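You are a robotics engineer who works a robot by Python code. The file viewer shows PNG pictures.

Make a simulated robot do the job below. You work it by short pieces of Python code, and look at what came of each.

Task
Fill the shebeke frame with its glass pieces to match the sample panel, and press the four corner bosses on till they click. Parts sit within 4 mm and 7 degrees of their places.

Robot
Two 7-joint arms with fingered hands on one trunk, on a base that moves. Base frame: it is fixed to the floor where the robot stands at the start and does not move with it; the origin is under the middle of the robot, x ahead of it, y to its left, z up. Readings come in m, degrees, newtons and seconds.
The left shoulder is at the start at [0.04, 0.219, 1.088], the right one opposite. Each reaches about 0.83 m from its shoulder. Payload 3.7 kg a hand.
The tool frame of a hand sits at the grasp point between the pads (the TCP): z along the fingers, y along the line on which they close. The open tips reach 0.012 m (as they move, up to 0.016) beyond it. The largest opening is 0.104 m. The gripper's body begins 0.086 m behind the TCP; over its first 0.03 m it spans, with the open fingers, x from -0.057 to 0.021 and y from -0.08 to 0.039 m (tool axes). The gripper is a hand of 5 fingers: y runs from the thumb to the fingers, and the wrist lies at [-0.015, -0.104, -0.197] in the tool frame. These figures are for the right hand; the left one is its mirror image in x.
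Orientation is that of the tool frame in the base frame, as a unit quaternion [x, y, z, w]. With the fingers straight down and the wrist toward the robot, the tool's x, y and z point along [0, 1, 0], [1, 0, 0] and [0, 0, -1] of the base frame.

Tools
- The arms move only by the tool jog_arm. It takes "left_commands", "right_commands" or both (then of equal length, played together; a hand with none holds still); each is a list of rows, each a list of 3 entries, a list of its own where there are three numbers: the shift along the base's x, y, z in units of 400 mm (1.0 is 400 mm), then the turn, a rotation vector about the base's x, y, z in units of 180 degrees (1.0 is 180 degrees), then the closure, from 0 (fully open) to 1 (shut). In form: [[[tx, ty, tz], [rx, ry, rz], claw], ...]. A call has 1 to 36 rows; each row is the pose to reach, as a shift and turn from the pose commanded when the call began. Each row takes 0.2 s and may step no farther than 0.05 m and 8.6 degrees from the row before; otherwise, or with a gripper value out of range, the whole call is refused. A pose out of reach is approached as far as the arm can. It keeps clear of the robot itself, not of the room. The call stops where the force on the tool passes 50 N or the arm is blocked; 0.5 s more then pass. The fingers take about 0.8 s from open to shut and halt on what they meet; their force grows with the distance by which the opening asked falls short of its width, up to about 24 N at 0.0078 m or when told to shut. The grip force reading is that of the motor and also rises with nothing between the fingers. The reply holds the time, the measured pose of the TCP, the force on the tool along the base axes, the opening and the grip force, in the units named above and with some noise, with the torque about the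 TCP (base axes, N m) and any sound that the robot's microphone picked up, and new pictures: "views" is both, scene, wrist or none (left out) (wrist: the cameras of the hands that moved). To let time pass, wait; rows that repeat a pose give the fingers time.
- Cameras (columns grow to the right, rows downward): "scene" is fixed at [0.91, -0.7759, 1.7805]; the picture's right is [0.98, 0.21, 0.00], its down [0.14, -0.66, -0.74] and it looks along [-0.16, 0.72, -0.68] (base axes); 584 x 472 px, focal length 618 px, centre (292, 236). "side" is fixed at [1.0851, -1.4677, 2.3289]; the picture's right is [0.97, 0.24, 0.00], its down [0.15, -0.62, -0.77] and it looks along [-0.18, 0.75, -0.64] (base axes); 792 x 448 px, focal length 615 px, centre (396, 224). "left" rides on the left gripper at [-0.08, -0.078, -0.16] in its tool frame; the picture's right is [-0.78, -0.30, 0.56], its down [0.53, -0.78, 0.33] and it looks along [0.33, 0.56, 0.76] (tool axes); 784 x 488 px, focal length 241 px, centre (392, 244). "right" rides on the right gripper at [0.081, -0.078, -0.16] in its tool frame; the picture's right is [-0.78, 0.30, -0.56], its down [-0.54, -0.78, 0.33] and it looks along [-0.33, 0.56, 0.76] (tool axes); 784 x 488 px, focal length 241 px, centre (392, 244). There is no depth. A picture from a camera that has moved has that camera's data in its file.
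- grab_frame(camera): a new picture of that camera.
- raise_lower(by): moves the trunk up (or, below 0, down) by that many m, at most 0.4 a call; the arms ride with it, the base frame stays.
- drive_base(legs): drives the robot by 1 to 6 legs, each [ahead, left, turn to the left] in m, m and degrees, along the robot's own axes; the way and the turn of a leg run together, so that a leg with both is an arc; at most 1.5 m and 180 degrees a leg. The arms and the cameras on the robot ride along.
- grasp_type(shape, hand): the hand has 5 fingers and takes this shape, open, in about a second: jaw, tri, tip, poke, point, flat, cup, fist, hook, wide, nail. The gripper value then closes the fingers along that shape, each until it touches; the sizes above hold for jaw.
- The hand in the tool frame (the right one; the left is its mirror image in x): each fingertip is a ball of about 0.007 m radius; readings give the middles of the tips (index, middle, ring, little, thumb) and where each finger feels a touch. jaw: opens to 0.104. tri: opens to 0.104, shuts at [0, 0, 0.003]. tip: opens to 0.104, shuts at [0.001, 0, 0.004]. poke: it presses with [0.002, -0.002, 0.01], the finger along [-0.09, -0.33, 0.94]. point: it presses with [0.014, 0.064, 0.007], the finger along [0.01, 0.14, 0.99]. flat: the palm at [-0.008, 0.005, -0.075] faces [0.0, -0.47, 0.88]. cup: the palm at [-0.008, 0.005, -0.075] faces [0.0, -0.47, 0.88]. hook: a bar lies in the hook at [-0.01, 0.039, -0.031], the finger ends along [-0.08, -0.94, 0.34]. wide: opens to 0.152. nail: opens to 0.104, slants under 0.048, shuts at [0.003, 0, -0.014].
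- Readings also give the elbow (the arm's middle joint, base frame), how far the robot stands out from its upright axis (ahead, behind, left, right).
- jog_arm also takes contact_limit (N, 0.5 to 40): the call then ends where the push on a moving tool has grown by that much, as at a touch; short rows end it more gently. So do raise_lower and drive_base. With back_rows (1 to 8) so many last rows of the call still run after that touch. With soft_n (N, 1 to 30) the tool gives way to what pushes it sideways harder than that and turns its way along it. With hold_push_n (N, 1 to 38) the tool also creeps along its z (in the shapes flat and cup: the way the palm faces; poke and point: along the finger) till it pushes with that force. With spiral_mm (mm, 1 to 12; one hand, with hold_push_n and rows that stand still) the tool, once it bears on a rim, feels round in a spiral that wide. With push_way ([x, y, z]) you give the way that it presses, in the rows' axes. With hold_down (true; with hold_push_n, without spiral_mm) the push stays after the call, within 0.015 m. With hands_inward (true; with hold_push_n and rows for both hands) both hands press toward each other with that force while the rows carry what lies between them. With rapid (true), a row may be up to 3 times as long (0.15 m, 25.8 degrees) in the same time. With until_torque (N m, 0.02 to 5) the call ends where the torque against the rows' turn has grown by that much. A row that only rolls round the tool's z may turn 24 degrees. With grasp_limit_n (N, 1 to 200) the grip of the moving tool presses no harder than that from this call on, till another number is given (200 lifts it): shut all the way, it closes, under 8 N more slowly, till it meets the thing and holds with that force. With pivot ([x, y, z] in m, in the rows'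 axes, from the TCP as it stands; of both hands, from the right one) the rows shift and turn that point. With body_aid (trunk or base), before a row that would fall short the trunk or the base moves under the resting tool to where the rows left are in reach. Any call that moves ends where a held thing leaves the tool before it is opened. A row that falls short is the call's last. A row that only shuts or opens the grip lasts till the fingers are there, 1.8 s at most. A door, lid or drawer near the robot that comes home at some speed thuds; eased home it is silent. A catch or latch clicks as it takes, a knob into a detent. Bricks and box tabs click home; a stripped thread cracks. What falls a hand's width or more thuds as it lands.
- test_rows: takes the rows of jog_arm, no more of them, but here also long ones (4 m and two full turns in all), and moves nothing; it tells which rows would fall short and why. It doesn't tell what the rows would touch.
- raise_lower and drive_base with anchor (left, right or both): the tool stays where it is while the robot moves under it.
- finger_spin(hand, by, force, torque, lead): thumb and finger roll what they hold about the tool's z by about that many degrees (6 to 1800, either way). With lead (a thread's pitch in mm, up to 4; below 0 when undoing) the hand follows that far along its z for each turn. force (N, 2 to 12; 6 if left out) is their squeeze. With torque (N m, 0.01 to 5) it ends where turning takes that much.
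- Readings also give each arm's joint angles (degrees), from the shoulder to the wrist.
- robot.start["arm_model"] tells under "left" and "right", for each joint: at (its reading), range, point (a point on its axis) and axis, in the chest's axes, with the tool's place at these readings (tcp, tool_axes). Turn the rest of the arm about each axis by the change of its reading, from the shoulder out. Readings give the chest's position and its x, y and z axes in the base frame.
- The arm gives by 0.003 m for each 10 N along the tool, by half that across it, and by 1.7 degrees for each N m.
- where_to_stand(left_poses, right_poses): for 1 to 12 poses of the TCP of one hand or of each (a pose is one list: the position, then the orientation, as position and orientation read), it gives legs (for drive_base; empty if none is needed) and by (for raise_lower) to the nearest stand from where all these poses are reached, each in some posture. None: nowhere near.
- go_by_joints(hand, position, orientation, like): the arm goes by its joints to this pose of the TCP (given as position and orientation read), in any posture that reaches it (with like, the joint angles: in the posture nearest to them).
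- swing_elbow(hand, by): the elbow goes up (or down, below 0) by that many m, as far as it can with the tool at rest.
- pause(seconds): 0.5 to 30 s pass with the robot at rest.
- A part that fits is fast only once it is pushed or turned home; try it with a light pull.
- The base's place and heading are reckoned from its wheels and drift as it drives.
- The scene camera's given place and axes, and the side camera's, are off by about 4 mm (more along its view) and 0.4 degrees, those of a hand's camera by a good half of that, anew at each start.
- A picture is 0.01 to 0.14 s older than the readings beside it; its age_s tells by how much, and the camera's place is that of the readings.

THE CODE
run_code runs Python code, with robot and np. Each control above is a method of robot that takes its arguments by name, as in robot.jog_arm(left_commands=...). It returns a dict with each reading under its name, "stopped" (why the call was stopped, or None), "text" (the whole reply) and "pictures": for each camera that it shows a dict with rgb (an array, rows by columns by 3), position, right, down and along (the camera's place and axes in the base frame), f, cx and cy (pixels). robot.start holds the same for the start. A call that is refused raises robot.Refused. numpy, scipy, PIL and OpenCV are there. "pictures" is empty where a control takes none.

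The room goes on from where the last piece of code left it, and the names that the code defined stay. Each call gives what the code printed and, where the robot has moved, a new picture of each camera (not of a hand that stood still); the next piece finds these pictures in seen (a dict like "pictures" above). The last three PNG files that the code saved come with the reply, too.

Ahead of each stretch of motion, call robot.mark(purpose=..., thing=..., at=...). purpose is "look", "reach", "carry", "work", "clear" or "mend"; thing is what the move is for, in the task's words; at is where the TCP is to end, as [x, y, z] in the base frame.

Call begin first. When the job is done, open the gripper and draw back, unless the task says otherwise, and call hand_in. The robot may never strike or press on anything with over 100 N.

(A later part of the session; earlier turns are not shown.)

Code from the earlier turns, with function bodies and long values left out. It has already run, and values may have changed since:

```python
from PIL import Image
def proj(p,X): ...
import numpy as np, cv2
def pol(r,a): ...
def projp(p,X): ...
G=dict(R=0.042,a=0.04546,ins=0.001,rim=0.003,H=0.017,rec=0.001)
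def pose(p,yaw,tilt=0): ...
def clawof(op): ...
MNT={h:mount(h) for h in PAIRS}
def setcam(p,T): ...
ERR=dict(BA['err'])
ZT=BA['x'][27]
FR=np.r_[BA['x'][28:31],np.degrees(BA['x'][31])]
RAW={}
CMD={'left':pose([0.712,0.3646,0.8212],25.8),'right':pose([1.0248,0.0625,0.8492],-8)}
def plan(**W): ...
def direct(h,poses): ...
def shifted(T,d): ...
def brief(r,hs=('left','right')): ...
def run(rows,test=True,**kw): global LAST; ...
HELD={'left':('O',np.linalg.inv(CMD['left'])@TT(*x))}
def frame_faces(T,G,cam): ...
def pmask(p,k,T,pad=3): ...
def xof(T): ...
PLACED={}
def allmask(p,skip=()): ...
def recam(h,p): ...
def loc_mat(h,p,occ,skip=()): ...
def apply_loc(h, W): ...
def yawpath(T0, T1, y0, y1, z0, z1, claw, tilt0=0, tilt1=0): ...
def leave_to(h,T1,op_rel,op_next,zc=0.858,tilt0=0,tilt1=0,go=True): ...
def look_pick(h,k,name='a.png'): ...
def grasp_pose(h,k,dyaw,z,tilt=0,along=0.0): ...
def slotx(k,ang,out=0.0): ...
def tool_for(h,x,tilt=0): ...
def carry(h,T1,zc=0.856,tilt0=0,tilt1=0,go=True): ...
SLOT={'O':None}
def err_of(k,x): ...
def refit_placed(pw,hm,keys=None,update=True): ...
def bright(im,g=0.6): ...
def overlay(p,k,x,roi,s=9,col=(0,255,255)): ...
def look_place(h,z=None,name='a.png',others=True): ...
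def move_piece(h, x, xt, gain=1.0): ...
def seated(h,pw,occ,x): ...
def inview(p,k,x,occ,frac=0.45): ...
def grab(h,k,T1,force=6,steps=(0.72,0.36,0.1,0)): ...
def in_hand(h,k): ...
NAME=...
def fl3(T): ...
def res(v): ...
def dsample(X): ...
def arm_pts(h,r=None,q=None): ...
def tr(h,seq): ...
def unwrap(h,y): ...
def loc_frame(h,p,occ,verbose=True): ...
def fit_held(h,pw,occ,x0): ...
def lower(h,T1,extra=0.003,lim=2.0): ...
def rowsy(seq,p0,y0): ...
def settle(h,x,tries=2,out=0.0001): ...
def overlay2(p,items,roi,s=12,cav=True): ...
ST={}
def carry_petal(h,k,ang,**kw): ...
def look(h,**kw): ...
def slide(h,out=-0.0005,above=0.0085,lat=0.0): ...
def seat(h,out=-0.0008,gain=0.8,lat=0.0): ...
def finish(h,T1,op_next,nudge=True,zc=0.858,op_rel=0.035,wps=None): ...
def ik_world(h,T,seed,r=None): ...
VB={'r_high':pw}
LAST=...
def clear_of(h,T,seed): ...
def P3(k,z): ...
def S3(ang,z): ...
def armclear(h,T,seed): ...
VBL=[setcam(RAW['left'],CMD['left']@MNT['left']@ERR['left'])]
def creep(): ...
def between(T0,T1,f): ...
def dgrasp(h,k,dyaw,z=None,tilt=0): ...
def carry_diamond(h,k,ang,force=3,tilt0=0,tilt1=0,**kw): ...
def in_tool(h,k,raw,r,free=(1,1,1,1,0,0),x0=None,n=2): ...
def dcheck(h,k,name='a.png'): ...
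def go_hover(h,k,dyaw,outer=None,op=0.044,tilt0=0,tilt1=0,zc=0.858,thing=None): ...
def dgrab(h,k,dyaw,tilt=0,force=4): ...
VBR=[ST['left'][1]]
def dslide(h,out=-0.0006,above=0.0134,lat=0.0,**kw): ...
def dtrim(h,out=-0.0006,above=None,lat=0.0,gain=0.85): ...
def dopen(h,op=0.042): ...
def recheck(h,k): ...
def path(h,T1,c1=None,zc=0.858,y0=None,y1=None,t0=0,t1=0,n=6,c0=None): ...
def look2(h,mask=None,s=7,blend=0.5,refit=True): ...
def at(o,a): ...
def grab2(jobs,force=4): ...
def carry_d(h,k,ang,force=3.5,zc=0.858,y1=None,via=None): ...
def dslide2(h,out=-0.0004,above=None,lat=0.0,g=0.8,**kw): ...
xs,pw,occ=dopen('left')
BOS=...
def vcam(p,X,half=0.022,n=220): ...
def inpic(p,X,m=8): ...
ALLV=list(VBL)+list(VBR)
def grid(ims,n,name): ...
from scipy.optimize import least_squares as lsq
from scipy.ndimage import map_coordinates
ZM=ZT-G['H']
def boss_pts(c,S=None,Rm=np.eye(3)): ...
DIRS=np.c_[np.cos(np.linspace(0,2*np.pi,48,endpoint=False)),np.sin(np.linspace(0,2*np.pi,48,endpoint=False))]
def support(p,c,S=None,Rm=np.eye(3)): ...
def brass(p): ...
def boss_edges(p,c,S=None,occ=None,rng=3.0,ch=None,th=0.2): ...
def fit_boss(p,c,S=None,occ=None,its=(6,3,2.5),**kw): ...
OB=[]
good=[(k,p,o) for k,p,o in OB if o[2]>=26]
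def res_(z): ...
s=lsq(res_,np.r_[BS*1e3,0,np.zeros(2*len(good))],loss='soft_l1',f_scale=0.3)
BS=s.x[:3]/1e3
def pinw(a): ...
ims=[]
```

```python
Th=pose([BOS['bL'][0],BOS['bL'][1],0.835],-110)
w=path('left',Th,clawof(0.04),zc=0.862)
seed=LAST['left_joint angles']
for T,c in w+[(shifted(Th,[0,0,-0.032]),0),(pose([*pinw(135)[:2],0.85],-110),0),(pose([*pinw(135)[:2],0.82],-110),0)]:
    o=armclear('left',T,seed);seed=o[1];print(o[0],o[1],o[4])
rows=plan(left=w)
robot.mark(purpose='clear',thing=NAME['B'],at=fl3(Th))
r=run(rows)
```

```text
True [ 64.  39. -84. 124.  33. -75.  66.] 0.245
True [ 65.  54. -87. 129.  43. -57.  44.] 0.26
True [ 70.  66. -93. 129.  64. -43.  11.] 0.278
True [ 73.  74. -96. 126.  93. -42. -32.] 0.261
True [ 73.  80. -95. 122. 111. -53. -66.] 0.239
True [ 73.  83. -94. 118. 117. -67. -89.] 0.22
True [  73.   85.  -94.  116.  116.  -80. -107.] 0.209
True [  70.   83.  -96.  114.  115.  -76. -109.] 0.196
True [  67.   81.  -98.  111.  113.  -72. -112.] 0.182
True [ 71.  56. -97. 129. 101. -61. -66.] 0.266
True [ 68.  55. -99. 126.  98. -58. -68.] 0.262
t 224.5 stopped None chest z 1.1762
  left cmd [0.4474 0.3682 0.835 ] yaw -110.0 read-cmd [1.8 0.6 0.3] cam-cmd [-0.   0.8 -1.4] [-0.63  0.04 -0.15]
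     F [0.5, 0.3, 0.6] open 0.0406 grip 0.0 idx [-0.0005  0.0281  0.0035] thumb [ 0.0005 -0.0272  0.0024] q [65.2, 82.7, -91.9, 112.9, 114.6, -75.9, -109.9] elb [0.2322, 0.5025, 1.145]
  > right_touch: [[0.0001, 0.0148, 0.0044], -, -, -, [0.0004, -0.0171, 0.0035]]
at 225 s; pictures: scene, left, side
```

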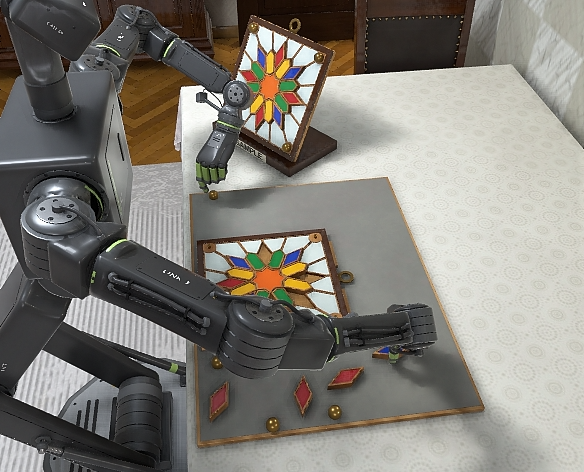

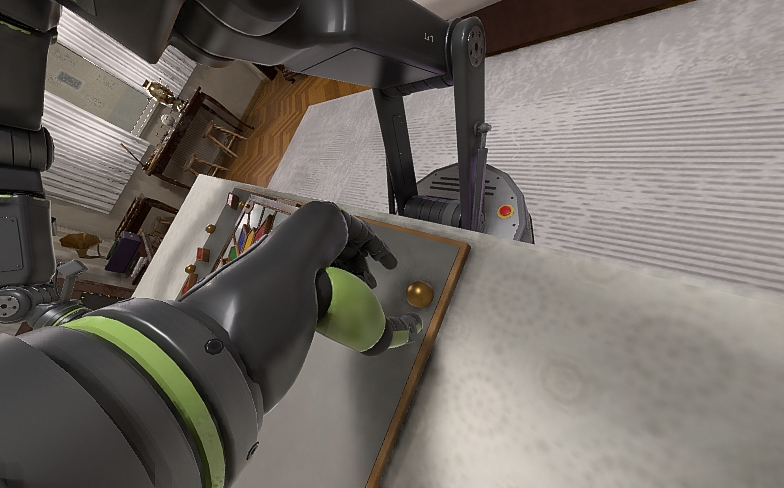

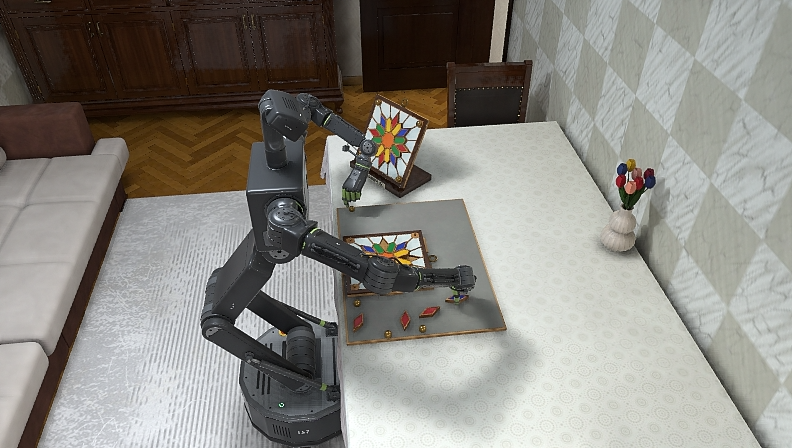

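```python
H2=recheck('right','B2')
if H2 is not None:
    H_=H2.copy();H_[:3,3]=(H2[:3,3]+HELD['right'][1][:3,3])/2;HELD['right']=('B2',H_)
x=carry_d('right','B2',-45,force=4)
```

```text
frame seen off by [-1.26 -1.67  0.45] [ 0.54 -0.08  0.22] rms 7.3
[ 0.9386 -0.021   0.8063] [0.9364, -0.0187, 0.8071]
by frame [-0.65 -0.64  3.46] 6.822804486697916
t 228.3 stopped None chest z 1.1745
  right cmd [0.7395 0.0637 0.8344] yaw 42.9 read-cmd [-0.1 -0.1 -0.4] cam-cmd [ 0.2 -1.4 -0.5] [ 0.03  0.23 -0.15]
     F [0.7, 0.2, -0.3] open 0.028 grip 4.0 idx [-0.0004  0.0195  0.0038] thumb [-0.0005 -0.0232  0.003 ] q [89.4, 32.7, -119.5, 120.5, 31.6, -57.7, 89.7] elb [0.7514, -0.273, 1.1551]
  > right_touch: [[0.0005, 0.0143, 0.0038], -, -, -, [-0.0001, -0.0168, 0.0033]]
  frame seen off by [-0.11 -0.55  0.27] [ 0.07 -0.17 -0.12] rms 6.3
  held B2 out/left/turn [ 4.48  0.17 -0.07] above seat 17.9 lowest over white 11.5 | vs grasp [-0.55 -0.03] [0.   0.49] rms 6.9
   laid O out/left/turn [-0.33 -0.21  0.07] was [-0.31 -0.38  0.13] rms 7.0
   laid G3 out/left/turn [ 0.69  0.31 -0.58] was [ 0.66  0.44 -0.75] rms 6.7
   laid G4 out/left/turn [0.97 0.22 0.12] was [ 0.91  0.07 -0.1 ] rms 5.7
   laid G2 out/left/turn [ 0.59 -0.39  0.61] was [ 0.4  -0.25  0.56] rms 7.1
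   laid Y4 out/left/turn [ 0.51  0.37 -0.  ] was [0.29 0.6  0.06] rms 6.8
   laid Y1 out/left/turn [ 0.62 -0.46 -0.41] was [ 0.58 -0.26 -0.25] rms 7.2
   laid Y2 out/left/turn [ 0.4   0.57 -1.25] was [ 0.33  0.39 -1.41] rms 6.0
   laid G1 out/left/turn [ 0.42  0.12 -0.86] was [ 0.21  0.   -0.71] rms 7.0
   laid B4 out/left/turn [-0.43 -0.05 -0.39] was [-0.64  0.06 -0.34] rms 8.8
   laid B3 out/left/turn [ 0.19  0.49 -0.  ] was [ 0.16  0.53 -0.02] rms 6.6
   laid R1 out/left/turn [-0.16  0.59 -0.14] was [-0.58  0.76  0.21] rms 7.3
   laid Y3 out/left/turn [-0.41 -0.55 -1.29] was [-0.84 -0.14 -0.43] rms 7.2
   laid B1 out/left/turn [ 0.57 -0.27  0.62] was [ 0.7  -0.74 -0.15] rms 7.5
at 228 s; pictures: scene, right, side, a.png
```

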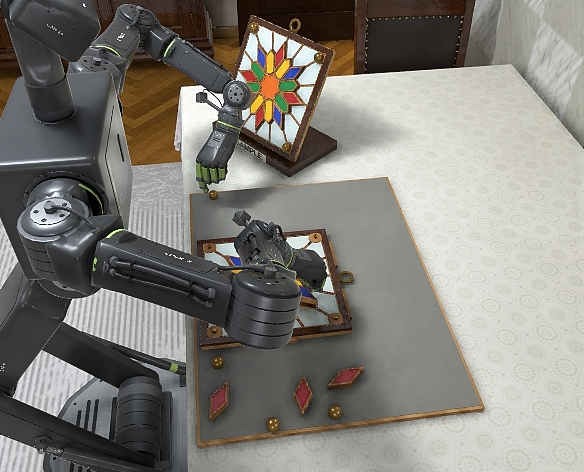

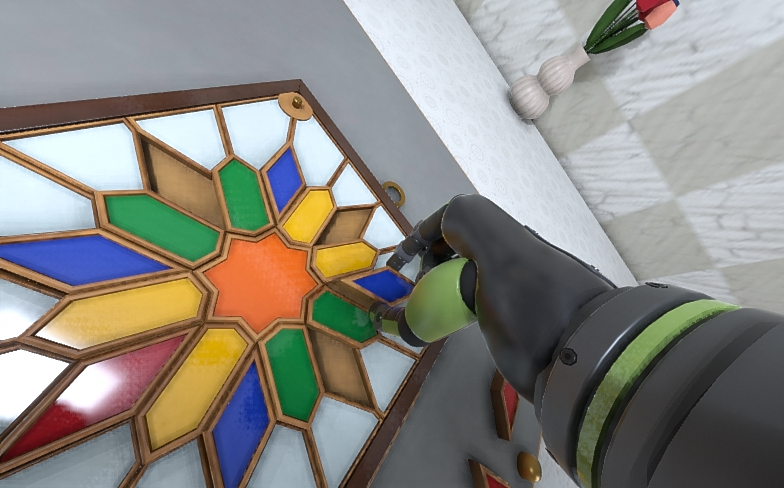

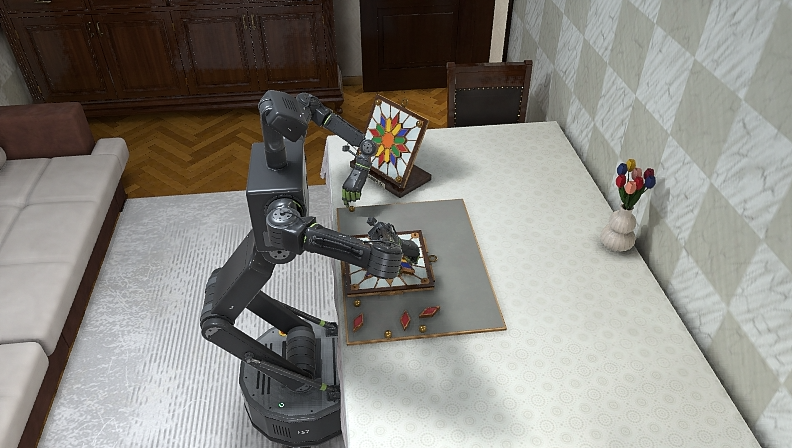

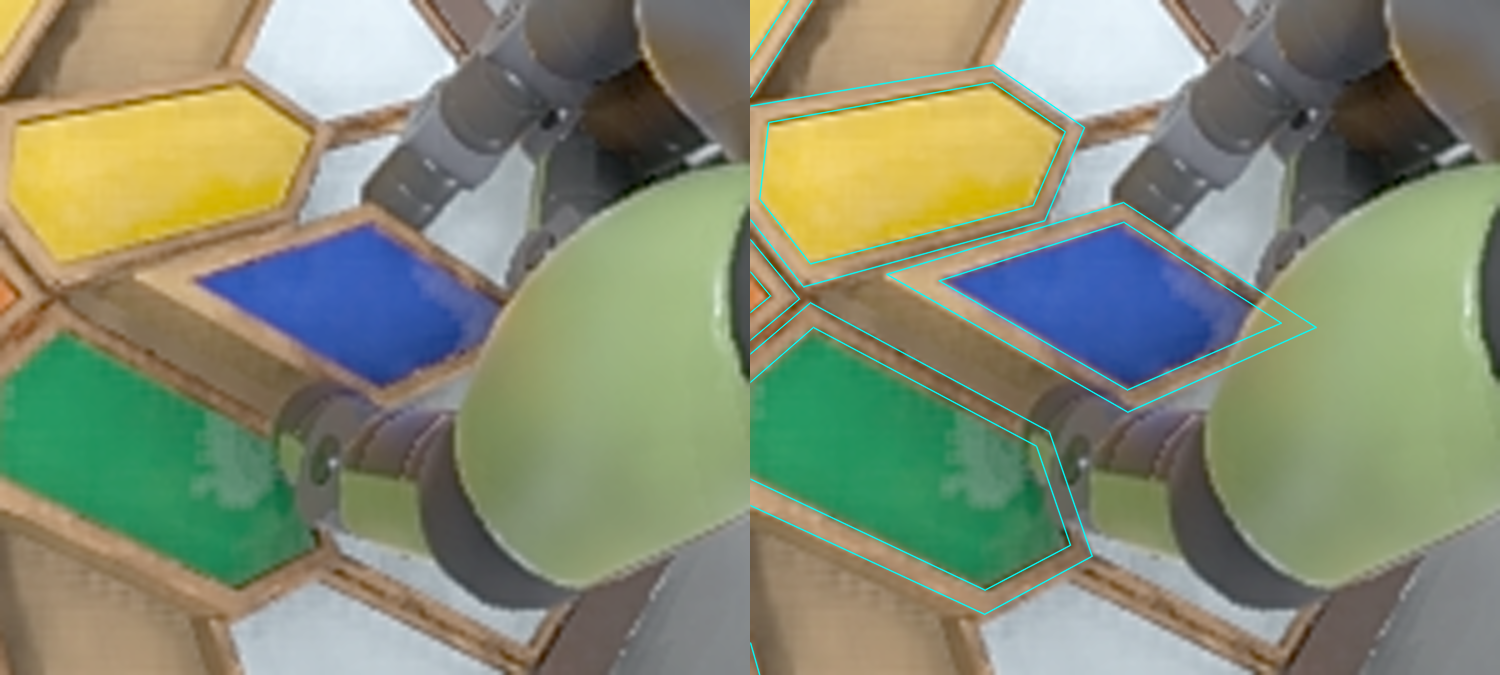

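```python
THB={'left':0.0151,'right':0.0164}
x=dslide2('right')
```

```text
t 229.2 stopped None chest z 1.1745
  right cmd [0.7352 0.066  0.8291] yaw 42.9 read-cmd [1.1 0.4 2. ] cam-cmd [ 0.8 -0.8  0.7] [0.14 0.32 0.  ]
     F [-0.2, 0.1, -0.3] open 0.028 grip 3.6 idx [-0.0004  0.0195  0.0038] thumb [-0.0005 -0.0232  0.003 ] q [88.3, 32.0, -119.4, 120.4, 30.5, -58.3, 90.5] elb [0.7505, -0.2662, 1.147]
  > right_touch: [[0.0001, 0.0152, 0.0042], -, -, -, [0.0005, -0.0175, 0.003]]
  aimed above 13.2
  frame seen off by [-0.98  0.05  0.28] [ 0.11 -0.19  0.03] rms 6.2
  held B2 out/left/turn [ 0.86  0.23 -0.11] above seat 12.7 lowest over white 6.1 | vs grasp [-0.25 -0.1 ] [ 0.   -0.85] rms 6.8
   laid O out/left/turn [-0.33 -0.32  0.13] was [-0.33 -0.21  0.07] rms 6.8
   laid G3 out/left/turn [ 0.64  0.28 -0.64] was [ 0.69  0.31 -0.58] rms 6.9
   laid G4 out/left/turn [0.93 0.16 0.14] was [0.97 0.22 0.12] rms 5.5
   laid G2 out/left/turn [ 0.55 -0.32  0.59] was [ 0.59 -0.39  0.61] rms 7.5
   laid Y4 out/left/turn [0.45 0.38 0.01] was [ 0.51  0.37 -0.  ] rms 7.2
   laid Y1 out/left/turn [ 0.63 -0.38 -0.3 ] was [ 0.62 -0.46 -0.41] rms 7.6
   laid Y2 out/left/turn [ 0.42  0.56 -1.53] was [ 0.4   0.57 -1.25] rms 6.6
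   laid G1 out/left/turn [ 0.45  0.1  -0.86] was [ 0.42  0.12 -0.86] rms 7.0
   laid B4 out/left/turn [-0.58 -0.   -0.37] was [-0.64  0.06 -0.34] rms 8.7
   laid B3 out/left/turn [ 0.29  0.39 -0.05] was [ 0.19  0.49 -0.  ] rms 6.7
   laid R1 out/left/turn [-0.22  0.64 -0.18] was [-0.16  0.59 -0.14] rms 6.8
   laid Y3 out/left/turn [-0.35 -0.5  -1.39] was [-0.41 -0.55 -1.29] rms 8.0
   laid B1 out/left/turn [ 0.64 -0.27  0.49] was [ 0.57 -0.27  0.62] rms 7.0
at 229 s; pictures: scene, right, side, a.png
```

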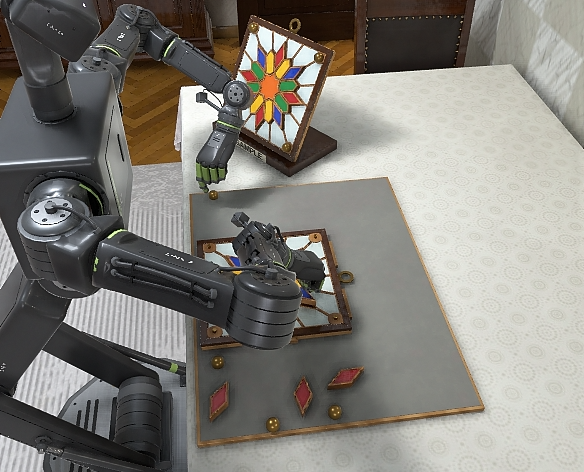

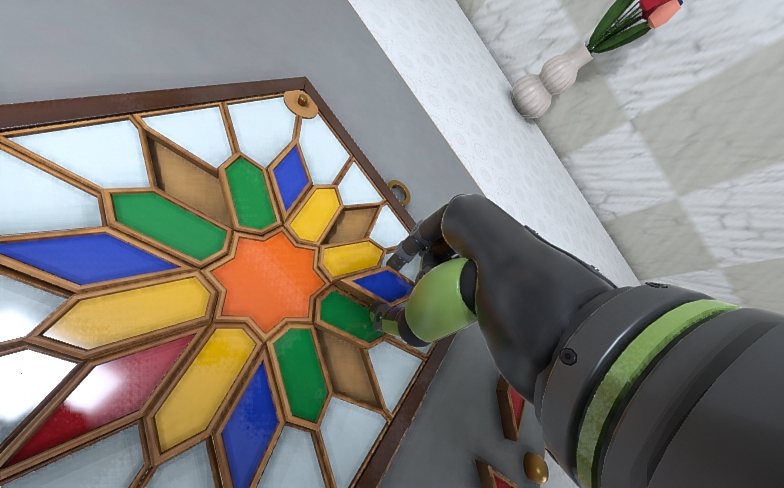

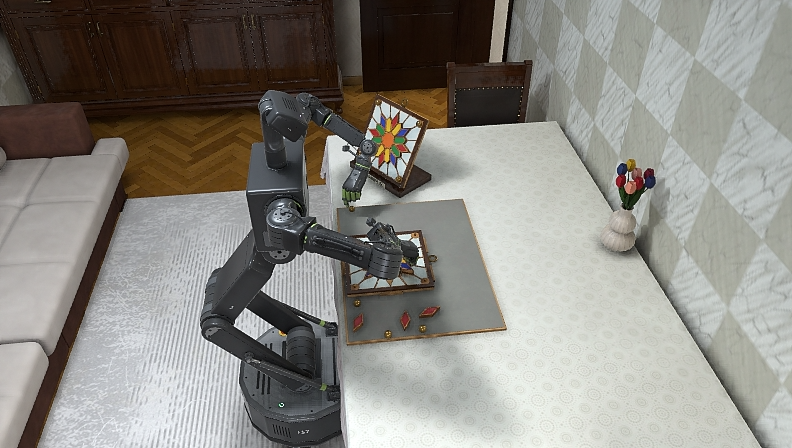

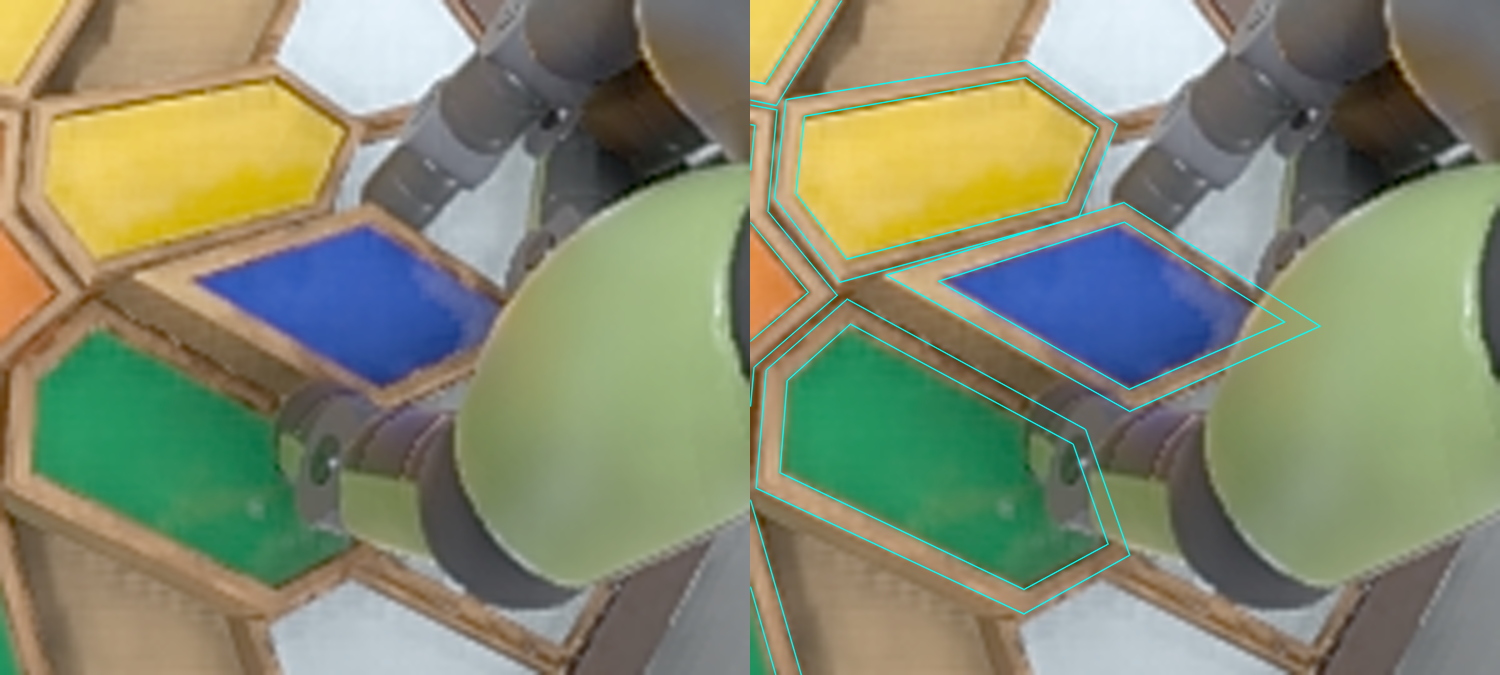

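```python
def dfinal(h,out=-0.0001,op=0.042,gain=0.9,dz=0.0):
    x=ST[h][0];k=HELD[h][0];t=slotx(k,SLOT[k],out);t[2]=x[2]+dz;T1=move_piece(h,x,t,gain=gain)
    r=run(direct(h,[(T1,1),(T1,clawof(op))]));HELD.pop(h)
    xs,pw,occ=dcheck(h,k);PLACED[k]=xs;return xs,pw,occ
xs,pw,occ=dfinal('right')
```

```text
t 230.7 stopped None chest z 1.1745
  right cmd [0.7352 0.0659 0.8287] yaw 42.9 read-cmd [-1.3 -0.5  1.3] cam-cmd [-0.2 -1.   0.7] [ 0.1   0.27 -0.02]
     F [-0.6, -0.1, 0.1] open 0.0415 grip 0.0 idx [0.0003 0.0281 0.0031] thumb [ 0.0001 -0.0286  0.003 ] q [88.2, 32.0, -119.3, 120.5, 30.5, -58.5, 90.6] elb [0.7526, -0.2681, 1.1461]
  frame seen off by [ 0.42 -0.5  -0.  ] [ 0.05 -0.27 -0.14] rms 6.3
  as seated [-0.1   0.06 -0.67] rms 8.1 | free [ 1.23  0.7  -0.98] dz -2.8 [-0.6 -1. ] rms 8.1
at 231 s; pictures: scene, right, side, a.png
```

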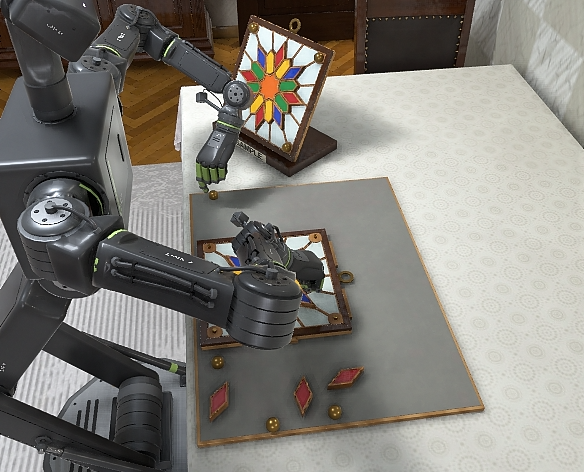

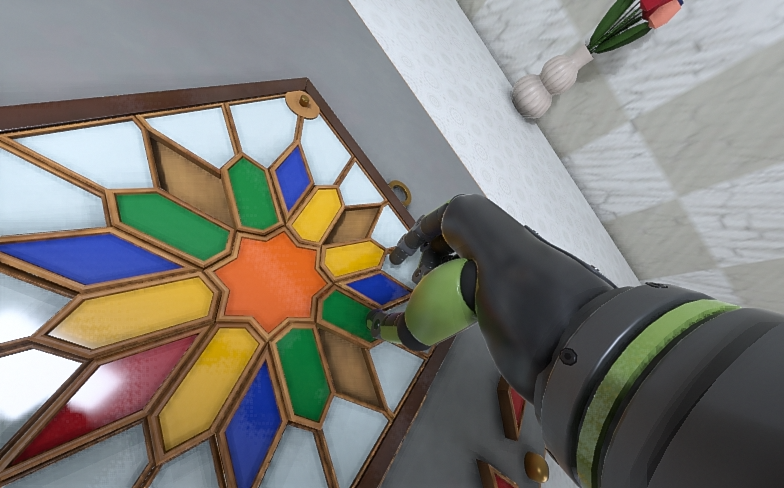

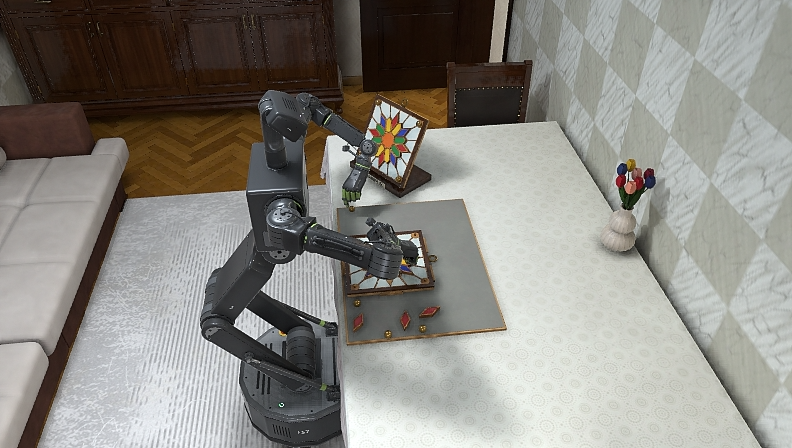

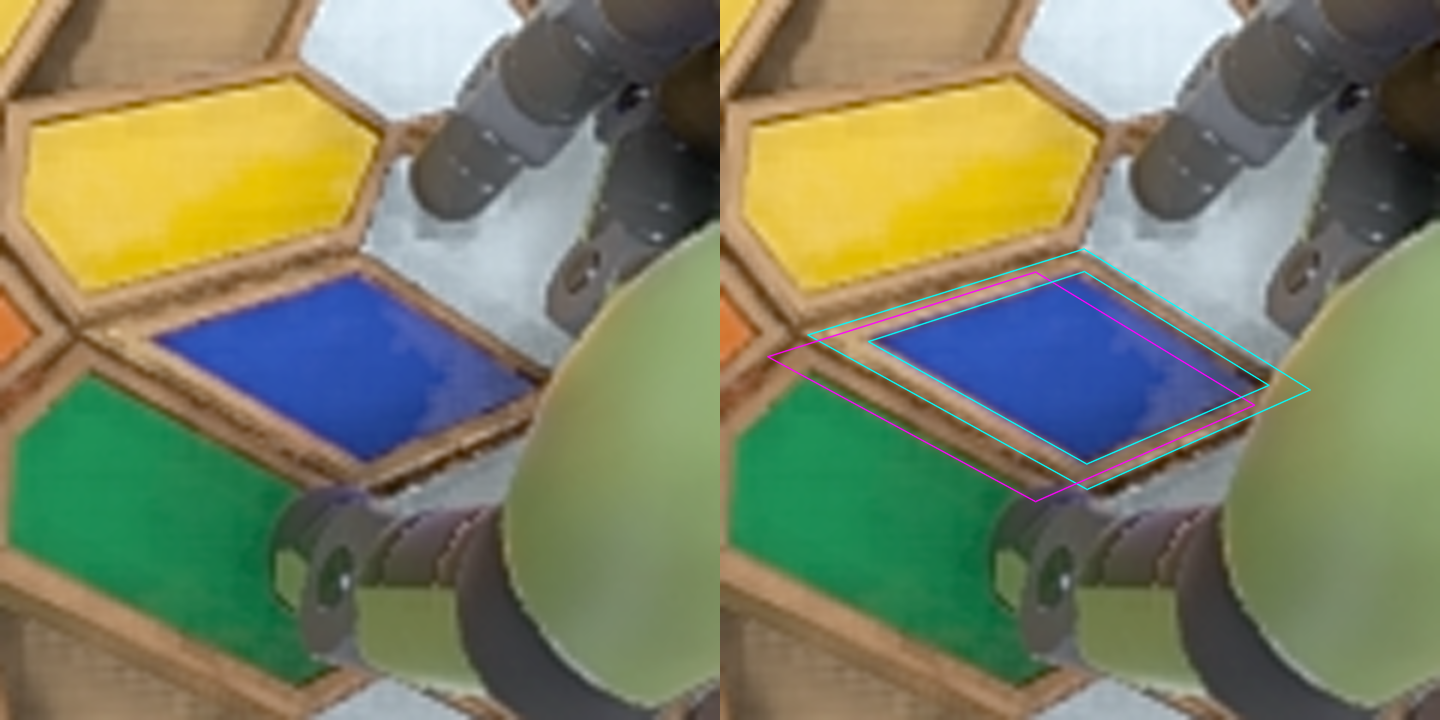

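```python
p0=CMD['right'][:3,3];y0=42.9
def S3(ang,z): x=slotx('B1',ang);return [x[0],x[1],z]
seq=[([*p0[:2],0.858],y0)]
for k,yg,ang,yp in (('R3',33.8,90,43.1),('R2',111.4,0,88.1),('R4',151.5,-90,-1.9)):
    seq+=[(P3(k,0.858),yg),(P3(k,0.805),yg),(P3(k,0.858),yg),(S3(ang,0.858),yp),(S3(ang,0.828),yp),(S3(ang,0.858),yp)]
t=robot.test_rows(right_commands=rowsy(seq,p0,y0))['text'];print(t[:700])
if t.startswith('every'): r=go_hover('right','R3',-67.5,outer=101)
```

```text
right hand would fall short: row 17 (row 17: joint 4 at its end (1 is at the shoulder); short by 0.087 m and 60.0 degrees; another posture of the arm reaches the last pose; with body_aid the robot looks for a place from which the rows are in reach)
right fingertips at the last pose, as now bent (base frame): [[0.716, 0.02, 0.855], [0.684, 0.012, 0.907], [0.679, -0.004, 0.915], [0.681, -0.016, 0.924], [0.659, 0.022, 0.856]]
at 231 s; pictures: scene, side
```

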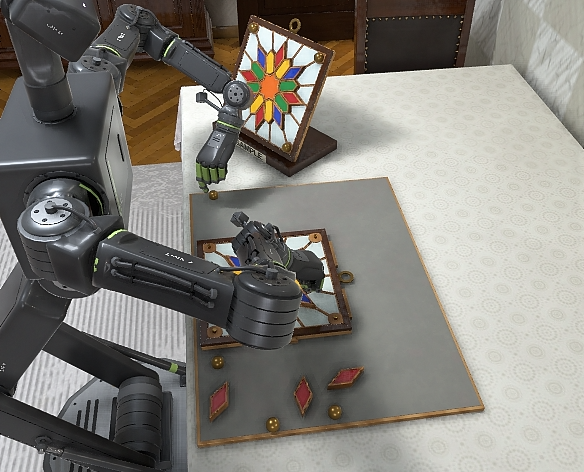

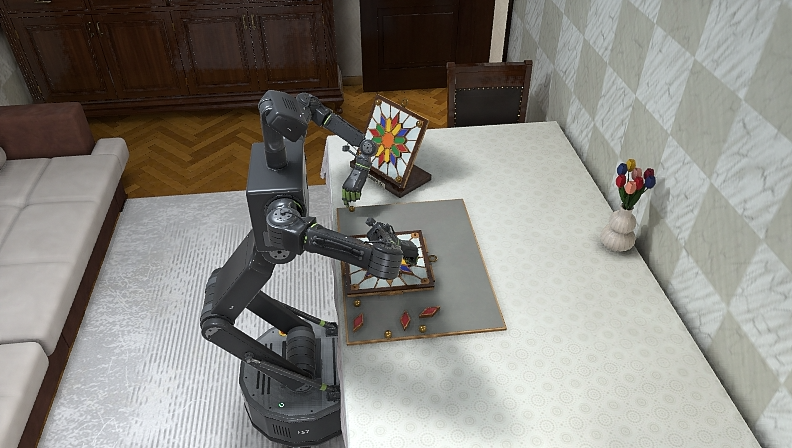

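```python
seq=[([*p0[:2],0.858],y0)]
for k,yg,ang,yp in (('R3',33.8,90,43.1),('R4',151.5,0,88.1),('R2',111.4,-90,-1.9)):
    seq+=[(P3(k,0.858),yg),(P3(k,0.805),yg),(P3(k,0.858),yg),(S3(ang,0.858),yp),(S3(ang,0.828),yp),(S3(ang,0.858),yp)]
t=robot.test_rows(right_commands=rowsy(seq,p0,y0))['text'];print(t[:700])
if t.startswith('every'): r=go_hover('right','R3',-67.5,outer=101)
```

```text
every row is in reach
right fingertips at the last pose, as now bent (base frame): [[0.716, 0.02, 0.855], [0.684, 0.012, 0.907], [0.679, -0.004, 0.915], [0.681, -0.016, 0.924], [0.659, 0.022, 0.856]]
t 233.7 stopped None chest z 1.1776
  right cmd [ 0.7887 -0.1582  0.828 ] yaw 33.8 read-cmd [-0.3 -1.9  0.1] cam-cmd [ 0.2 -1.9  1.1] [ 0.19  0.03 -0.11]
     F [1.0, -0.6, -0.9] open 0.0421 grip 0.0 idx [0.0003 0.0281 0.0031] thumb [ 0.     -0.0304  0.0029] q [89.1, 77.1, -123.5, 126.5, 29.7, -39.9, 65.9] elb [0.6269, -0.4763, 1.1567]
  by ['R2'] hand is off by [ 0.34 -2.49 -0.01] [-0.   -0.   -0.02] res 0.02
   R3 [  0.789   -0.1577   0.8028 101.2897] moved [ 0.1 -0. ] -0.0 rms 3.8
at 234 s; pictures: scene, right, left, side, a.png
```

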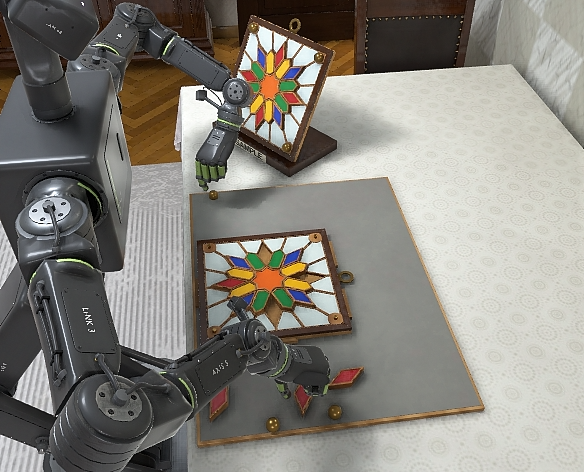

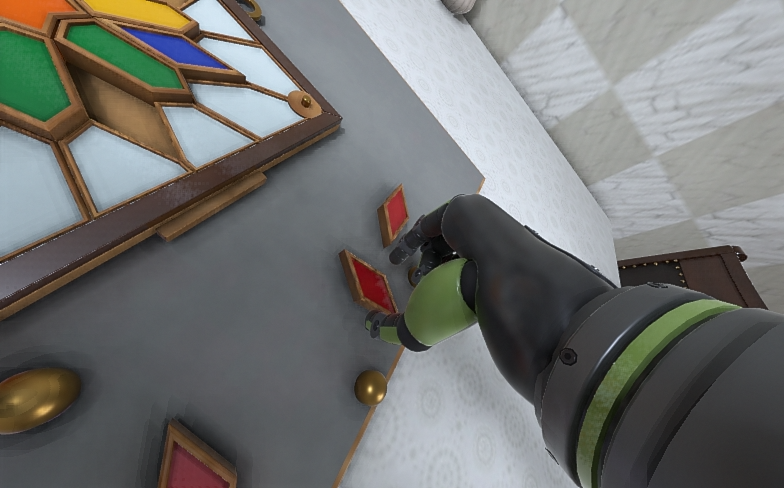

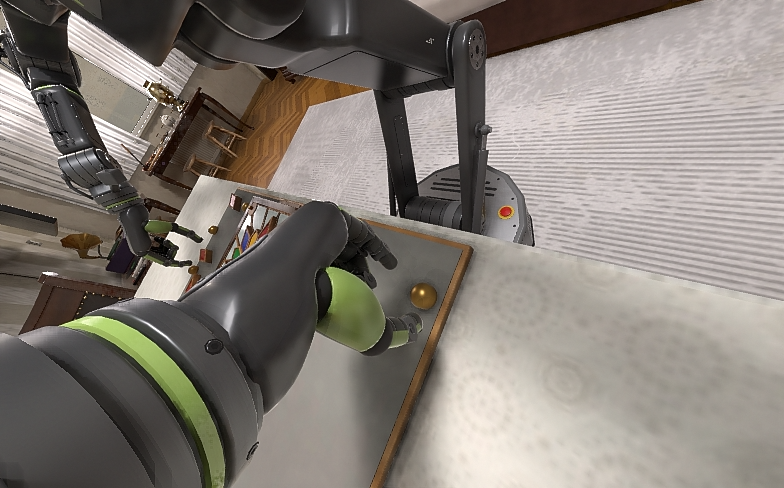

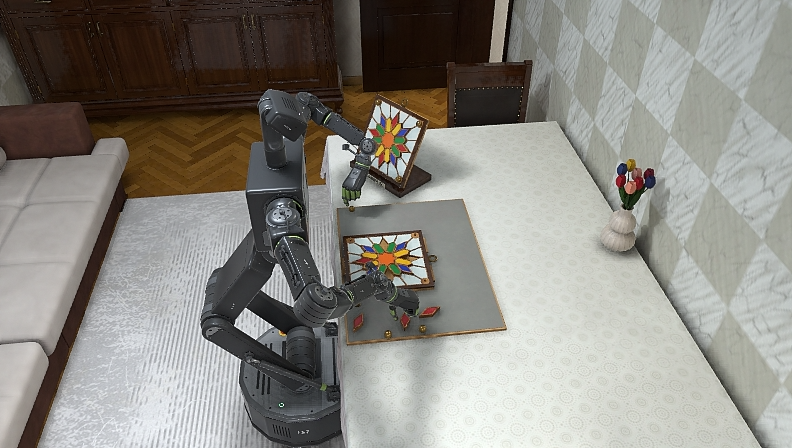

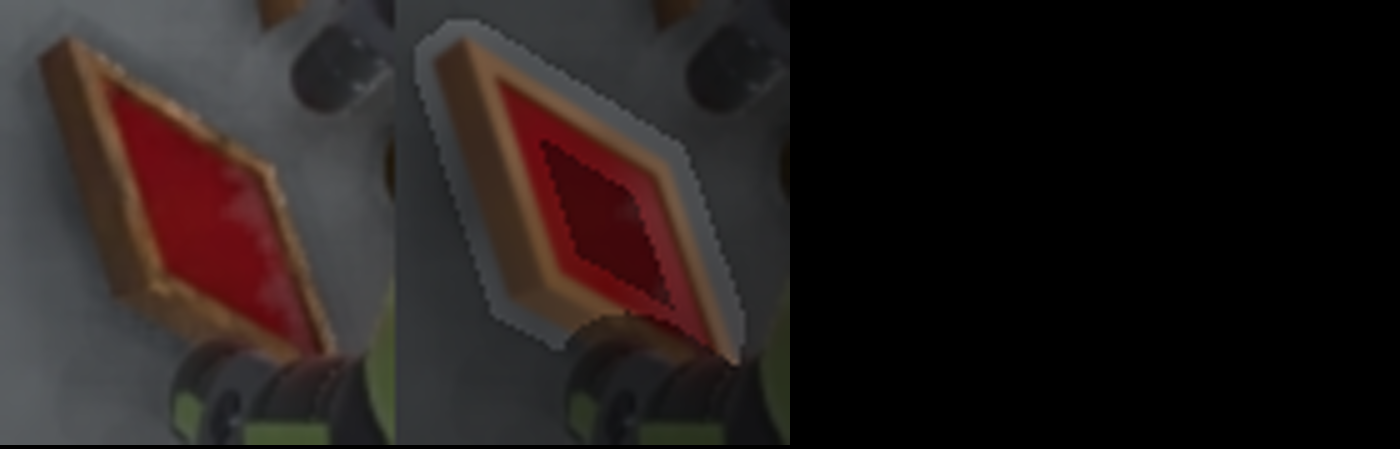

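```python
VBR.append(setcam(RAW['right'],CMD['right']@MNT['right']@ERR['right']))
def pick_d(h,k,dyaw):
    ok=dgrab(h,k,dyaw)
    if not ok: return False
    H2=recheck(h,k)
    if H2 is not None:
        H_=H2.copy();H_[:3,3]=(2*H2[:3,3]+HELD[h][1][:3,3])/3;HELD[h]=(k,H_)
    VBR.append(setcam(RAW[h],CMD[h]@MNT[h]@ERR[h]))
    t=LAST[h+'_touch'];d=HELD[h][1][:3,3]
    return t[0] is not None and t[4] is not None and abs(d[0])<0.0028 and 0.001<d[2]<0.0045
if pick_d('right','R3',-67.5): x=carry_d('right','R3',90,force=4)
```

```text
t 236.4 stopped None chest z 1.1776
  right cmd [ 0.7896 -0.1577  0.8057] yaw 33.8 read-cmd [0.7 0.4 1.4] cam-cmd [0.8 0.7 1.6] [0.28 0.09 0.06]
     F [0.1, 0.1, -0.2] open 0.0241 grip 4.1 idx [0.0002 0.0193 0.0051] thumb [ 0.0006 -0.0243  0.003 ] q [84.6, 74.4, -122.8, 123.9, 24.2, -38.6, 70.8] elb [0.6398, -0.4682, 1.1504]
  > right_touch: [[0.0001, 0.0137, 0.0053], -, -, -, [-0.0004, -0.0185, 0.0028]]
  by ['R2'] hand is off by [0.47 0.43 0.1 ] [ 0. -0.  0.] res 0.01
  held R3 shift on closing [-1.03 -0.5 ] -0.21 in tool [ 0.36 -2.26  2.98] rms 3.4
  frame seen off by [ 1.02  1.4  -2.48] [-0.59 -0.6  -0.47] rms 6.6
[ 0.7917 -0.1573  0.805 ] [0.7903, -0.1573, 0.8071]
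by frame [ 0.51 -2.69  2.22] 3.514090880814768
t 240.5 stopped None chest z 1.1767
  right cmd [0.6311 0.1821 0.8337] yaw 43.7 read-cmd [-1.6  0.3  1.2] cam-cmd [-2.6  0.7 -0.1] [-0.08  0.24 -0.1 ]
     F [0.5, -0.1, 0.2] open 0.0238 grip 4.1 idx [0.0002 0.0193 0.0051] thumb [ 0.0006 -0.0243  0.003 ] q [78.4, 7.0, -108.8, 113.2, 33.4, -76.7, 96.1] elb [0.7352, -0.1323, 1.0989]
  > right_touch: [[0.0001, 0.0139, 0.0051], -, -, -, [0.0001, -0.0179, 0.0035]]
  frame seen off by [ 1.44 -1.75  1.97] [ 0.   -0.22  0.1 ] rms 5.9
  held R3 out/left/turn [ 6.04  1.1  -0.  ] above seat 16.9 lowest over white 10.2 | vs grasp [ 0.05 -1.06] [ 0.   -0.81] rms 6.7
   laid O out/left/turn [-0.3  -0.72 -0.19] was [-0.33 -0.32  0.13] rms 4.0
   laid G3 out/left/turn [ 0.9   0.7  -0.75] was [ 0.64  0.28 -0.64] rms 5.4
   laid G4 out/left/turn [ 1.5   0.19 -0.15] was [0.93 0.16 0.14] rms 3.3
   laid G2 out/left/turn [-0.43 -0.16  0.92] was [ 0.55 -0.32  0.59] rms 5.1
   laid Y4 out/left/turn [ 0.11  0.53 -0.  ] was [0.45 0.38 0.01] rms 4.0
   laid Y1 out/left/turn [ 0.17 -0.11 -0.45] was [ 0.63 -0.38 -0.3 ] rms 5.2
   laid B4 out/left/turn [-0.87  0.28 -0.42] was [-0.64  0.06 -0.34] rms 7.4
   laid R1 out/left/turn [-0.71  0.9  -0.14] was [-0.22  0.64 -0.18] rms 4.0
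at 241 s; pictures: scene, right, left, side, a.png
```

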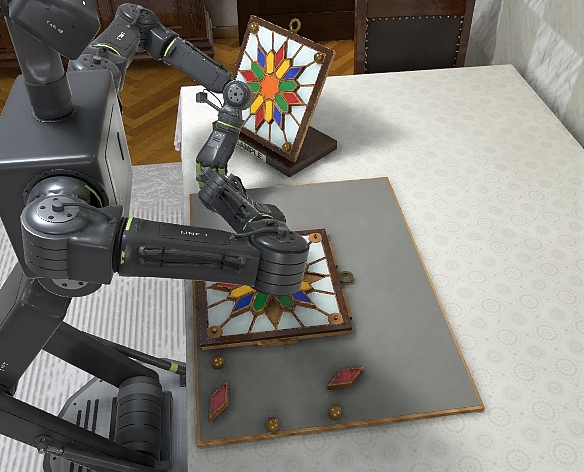

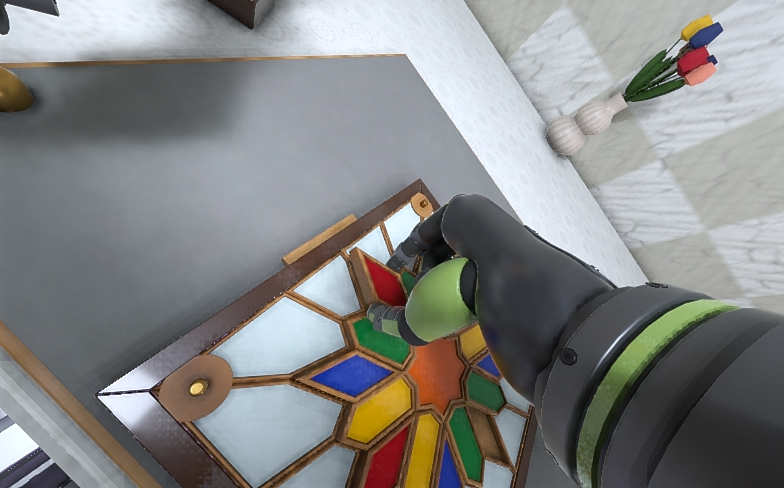

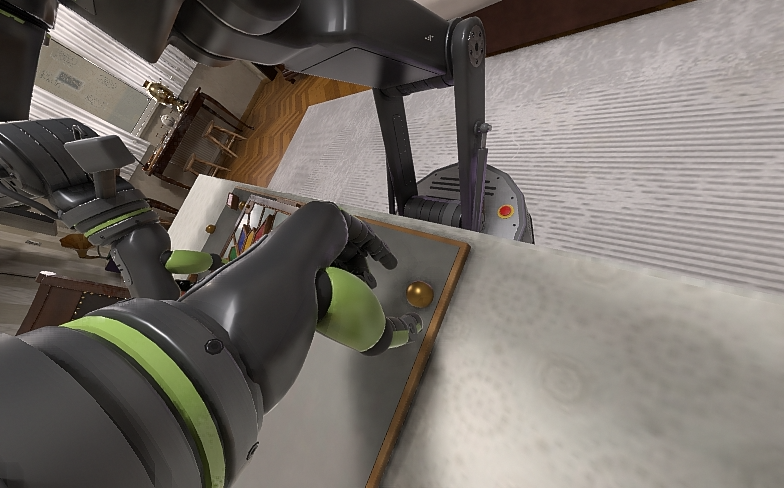

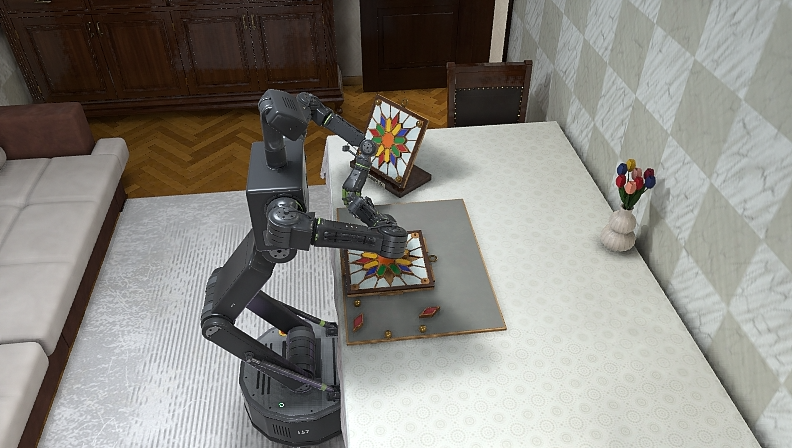

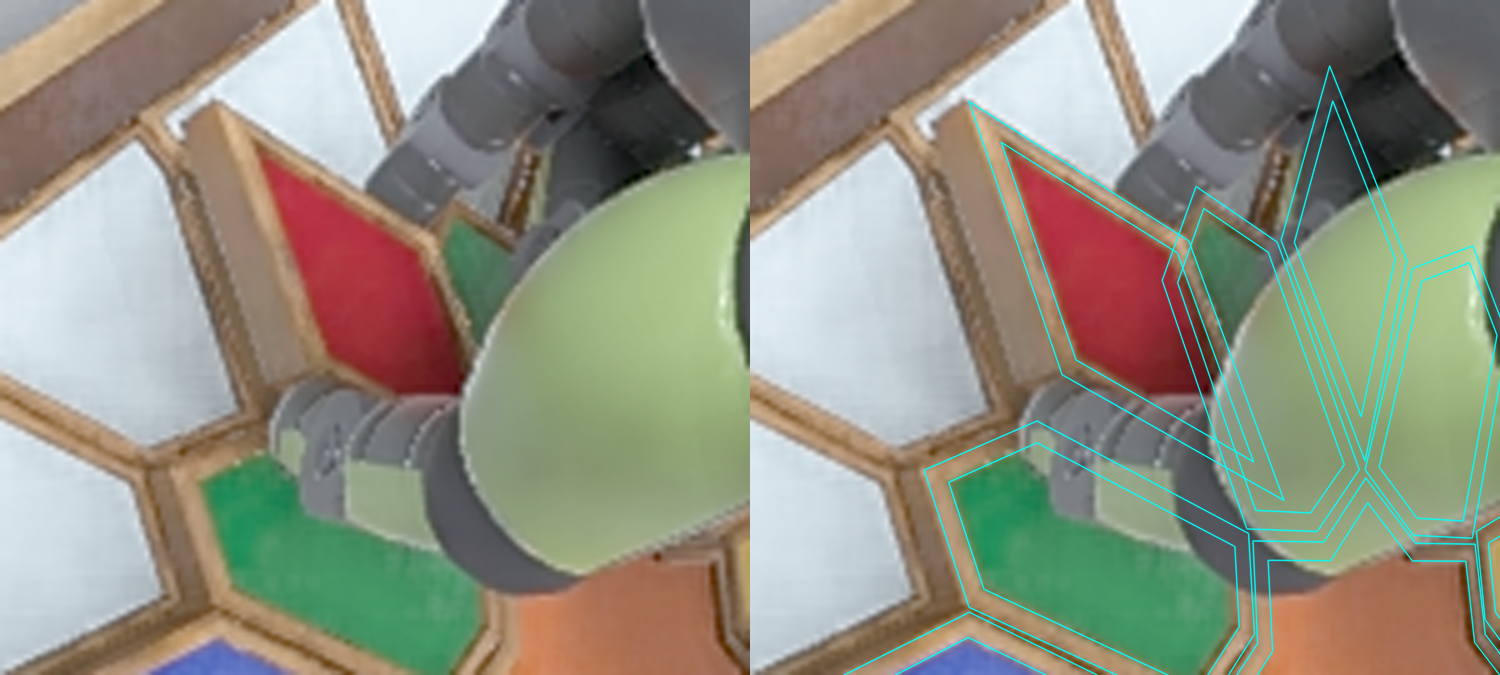

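```python
THB['right']=0.016
x=dslide2('right',out=0.0001)
```

```text
t 241.6 stopped None chest z 1.1767
  right cmd [0.6326 0.1785 0.8287] yaw 43.7 read-cmd [-0.4 -0.4  2. ] cam-cmd [-1.1 -0.4  2.8] [-0.05  0.15  0.02]
     F [-0.9, -0.7, -0.9] open 0.0238 grip 4.0 idx [0.0002 0.0193 0.0051] thumb [ 0.0006 -0.0243  0.003 ] q [78.2, 7.9, -109.2, 113.5, 32.7, -76.2, 96.0] elb [0.7369, -0.138, 1.0981]
  > right_touch: [[-0.0001, 0.0141, 0.005], -, -, -, [-0.0006, -0.0178, 0.0031]]
  aimed above 13.5
  frame seen off by [-0.41 -0.82 -0.83] [ 0.01 -0.16  0.08] rms 6.1
  held R3 out/left/turn [ 0.67 -0.39 -0.01] above seat 14.6 lowest over white 8.0 | vs grasp [-0.   -1.07] [ 0.   -0.74] rms 6.6
   laid O out/left/turn [-0.28 -0.84 -0.03] was [-0.3  -0.72 -0.19] rms 4.5
   laid G3 out/left/turn [ 1.1   0.89 -1.03] was [ 0.9   0.7  -0.75] rms 5.7
   laid G4 out/left/turn [1.63 0.27 0.03] was [ 1.5   0.19 -0.15] rms 3.6
   laid G2 out/left/turn [-0.32 -0.18  0.56] was [-0.43 -0.16  0.92] rms 5.4
   laid Y4 out/left/turn [0.18 0.76 0.03] was [ 0.11  0.53 -0.  ] rms 4.5
   laid Y1 out/left/turn [ 0.13  0.02 -0.53] was [ 0.17 -0.11 -0.45] rms 5.5
   laid B4 out/left/turn [-0.87  0.29 -0.28] was [-0.87  0.28 -0.42] rms 7.6
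   laid R1 out/left/turn [-0.72  1.06 -0.18] was [-0.71  0.9  -0.14] rms 4.1
at 242 s; pictures: scene, right, side, a.png
```

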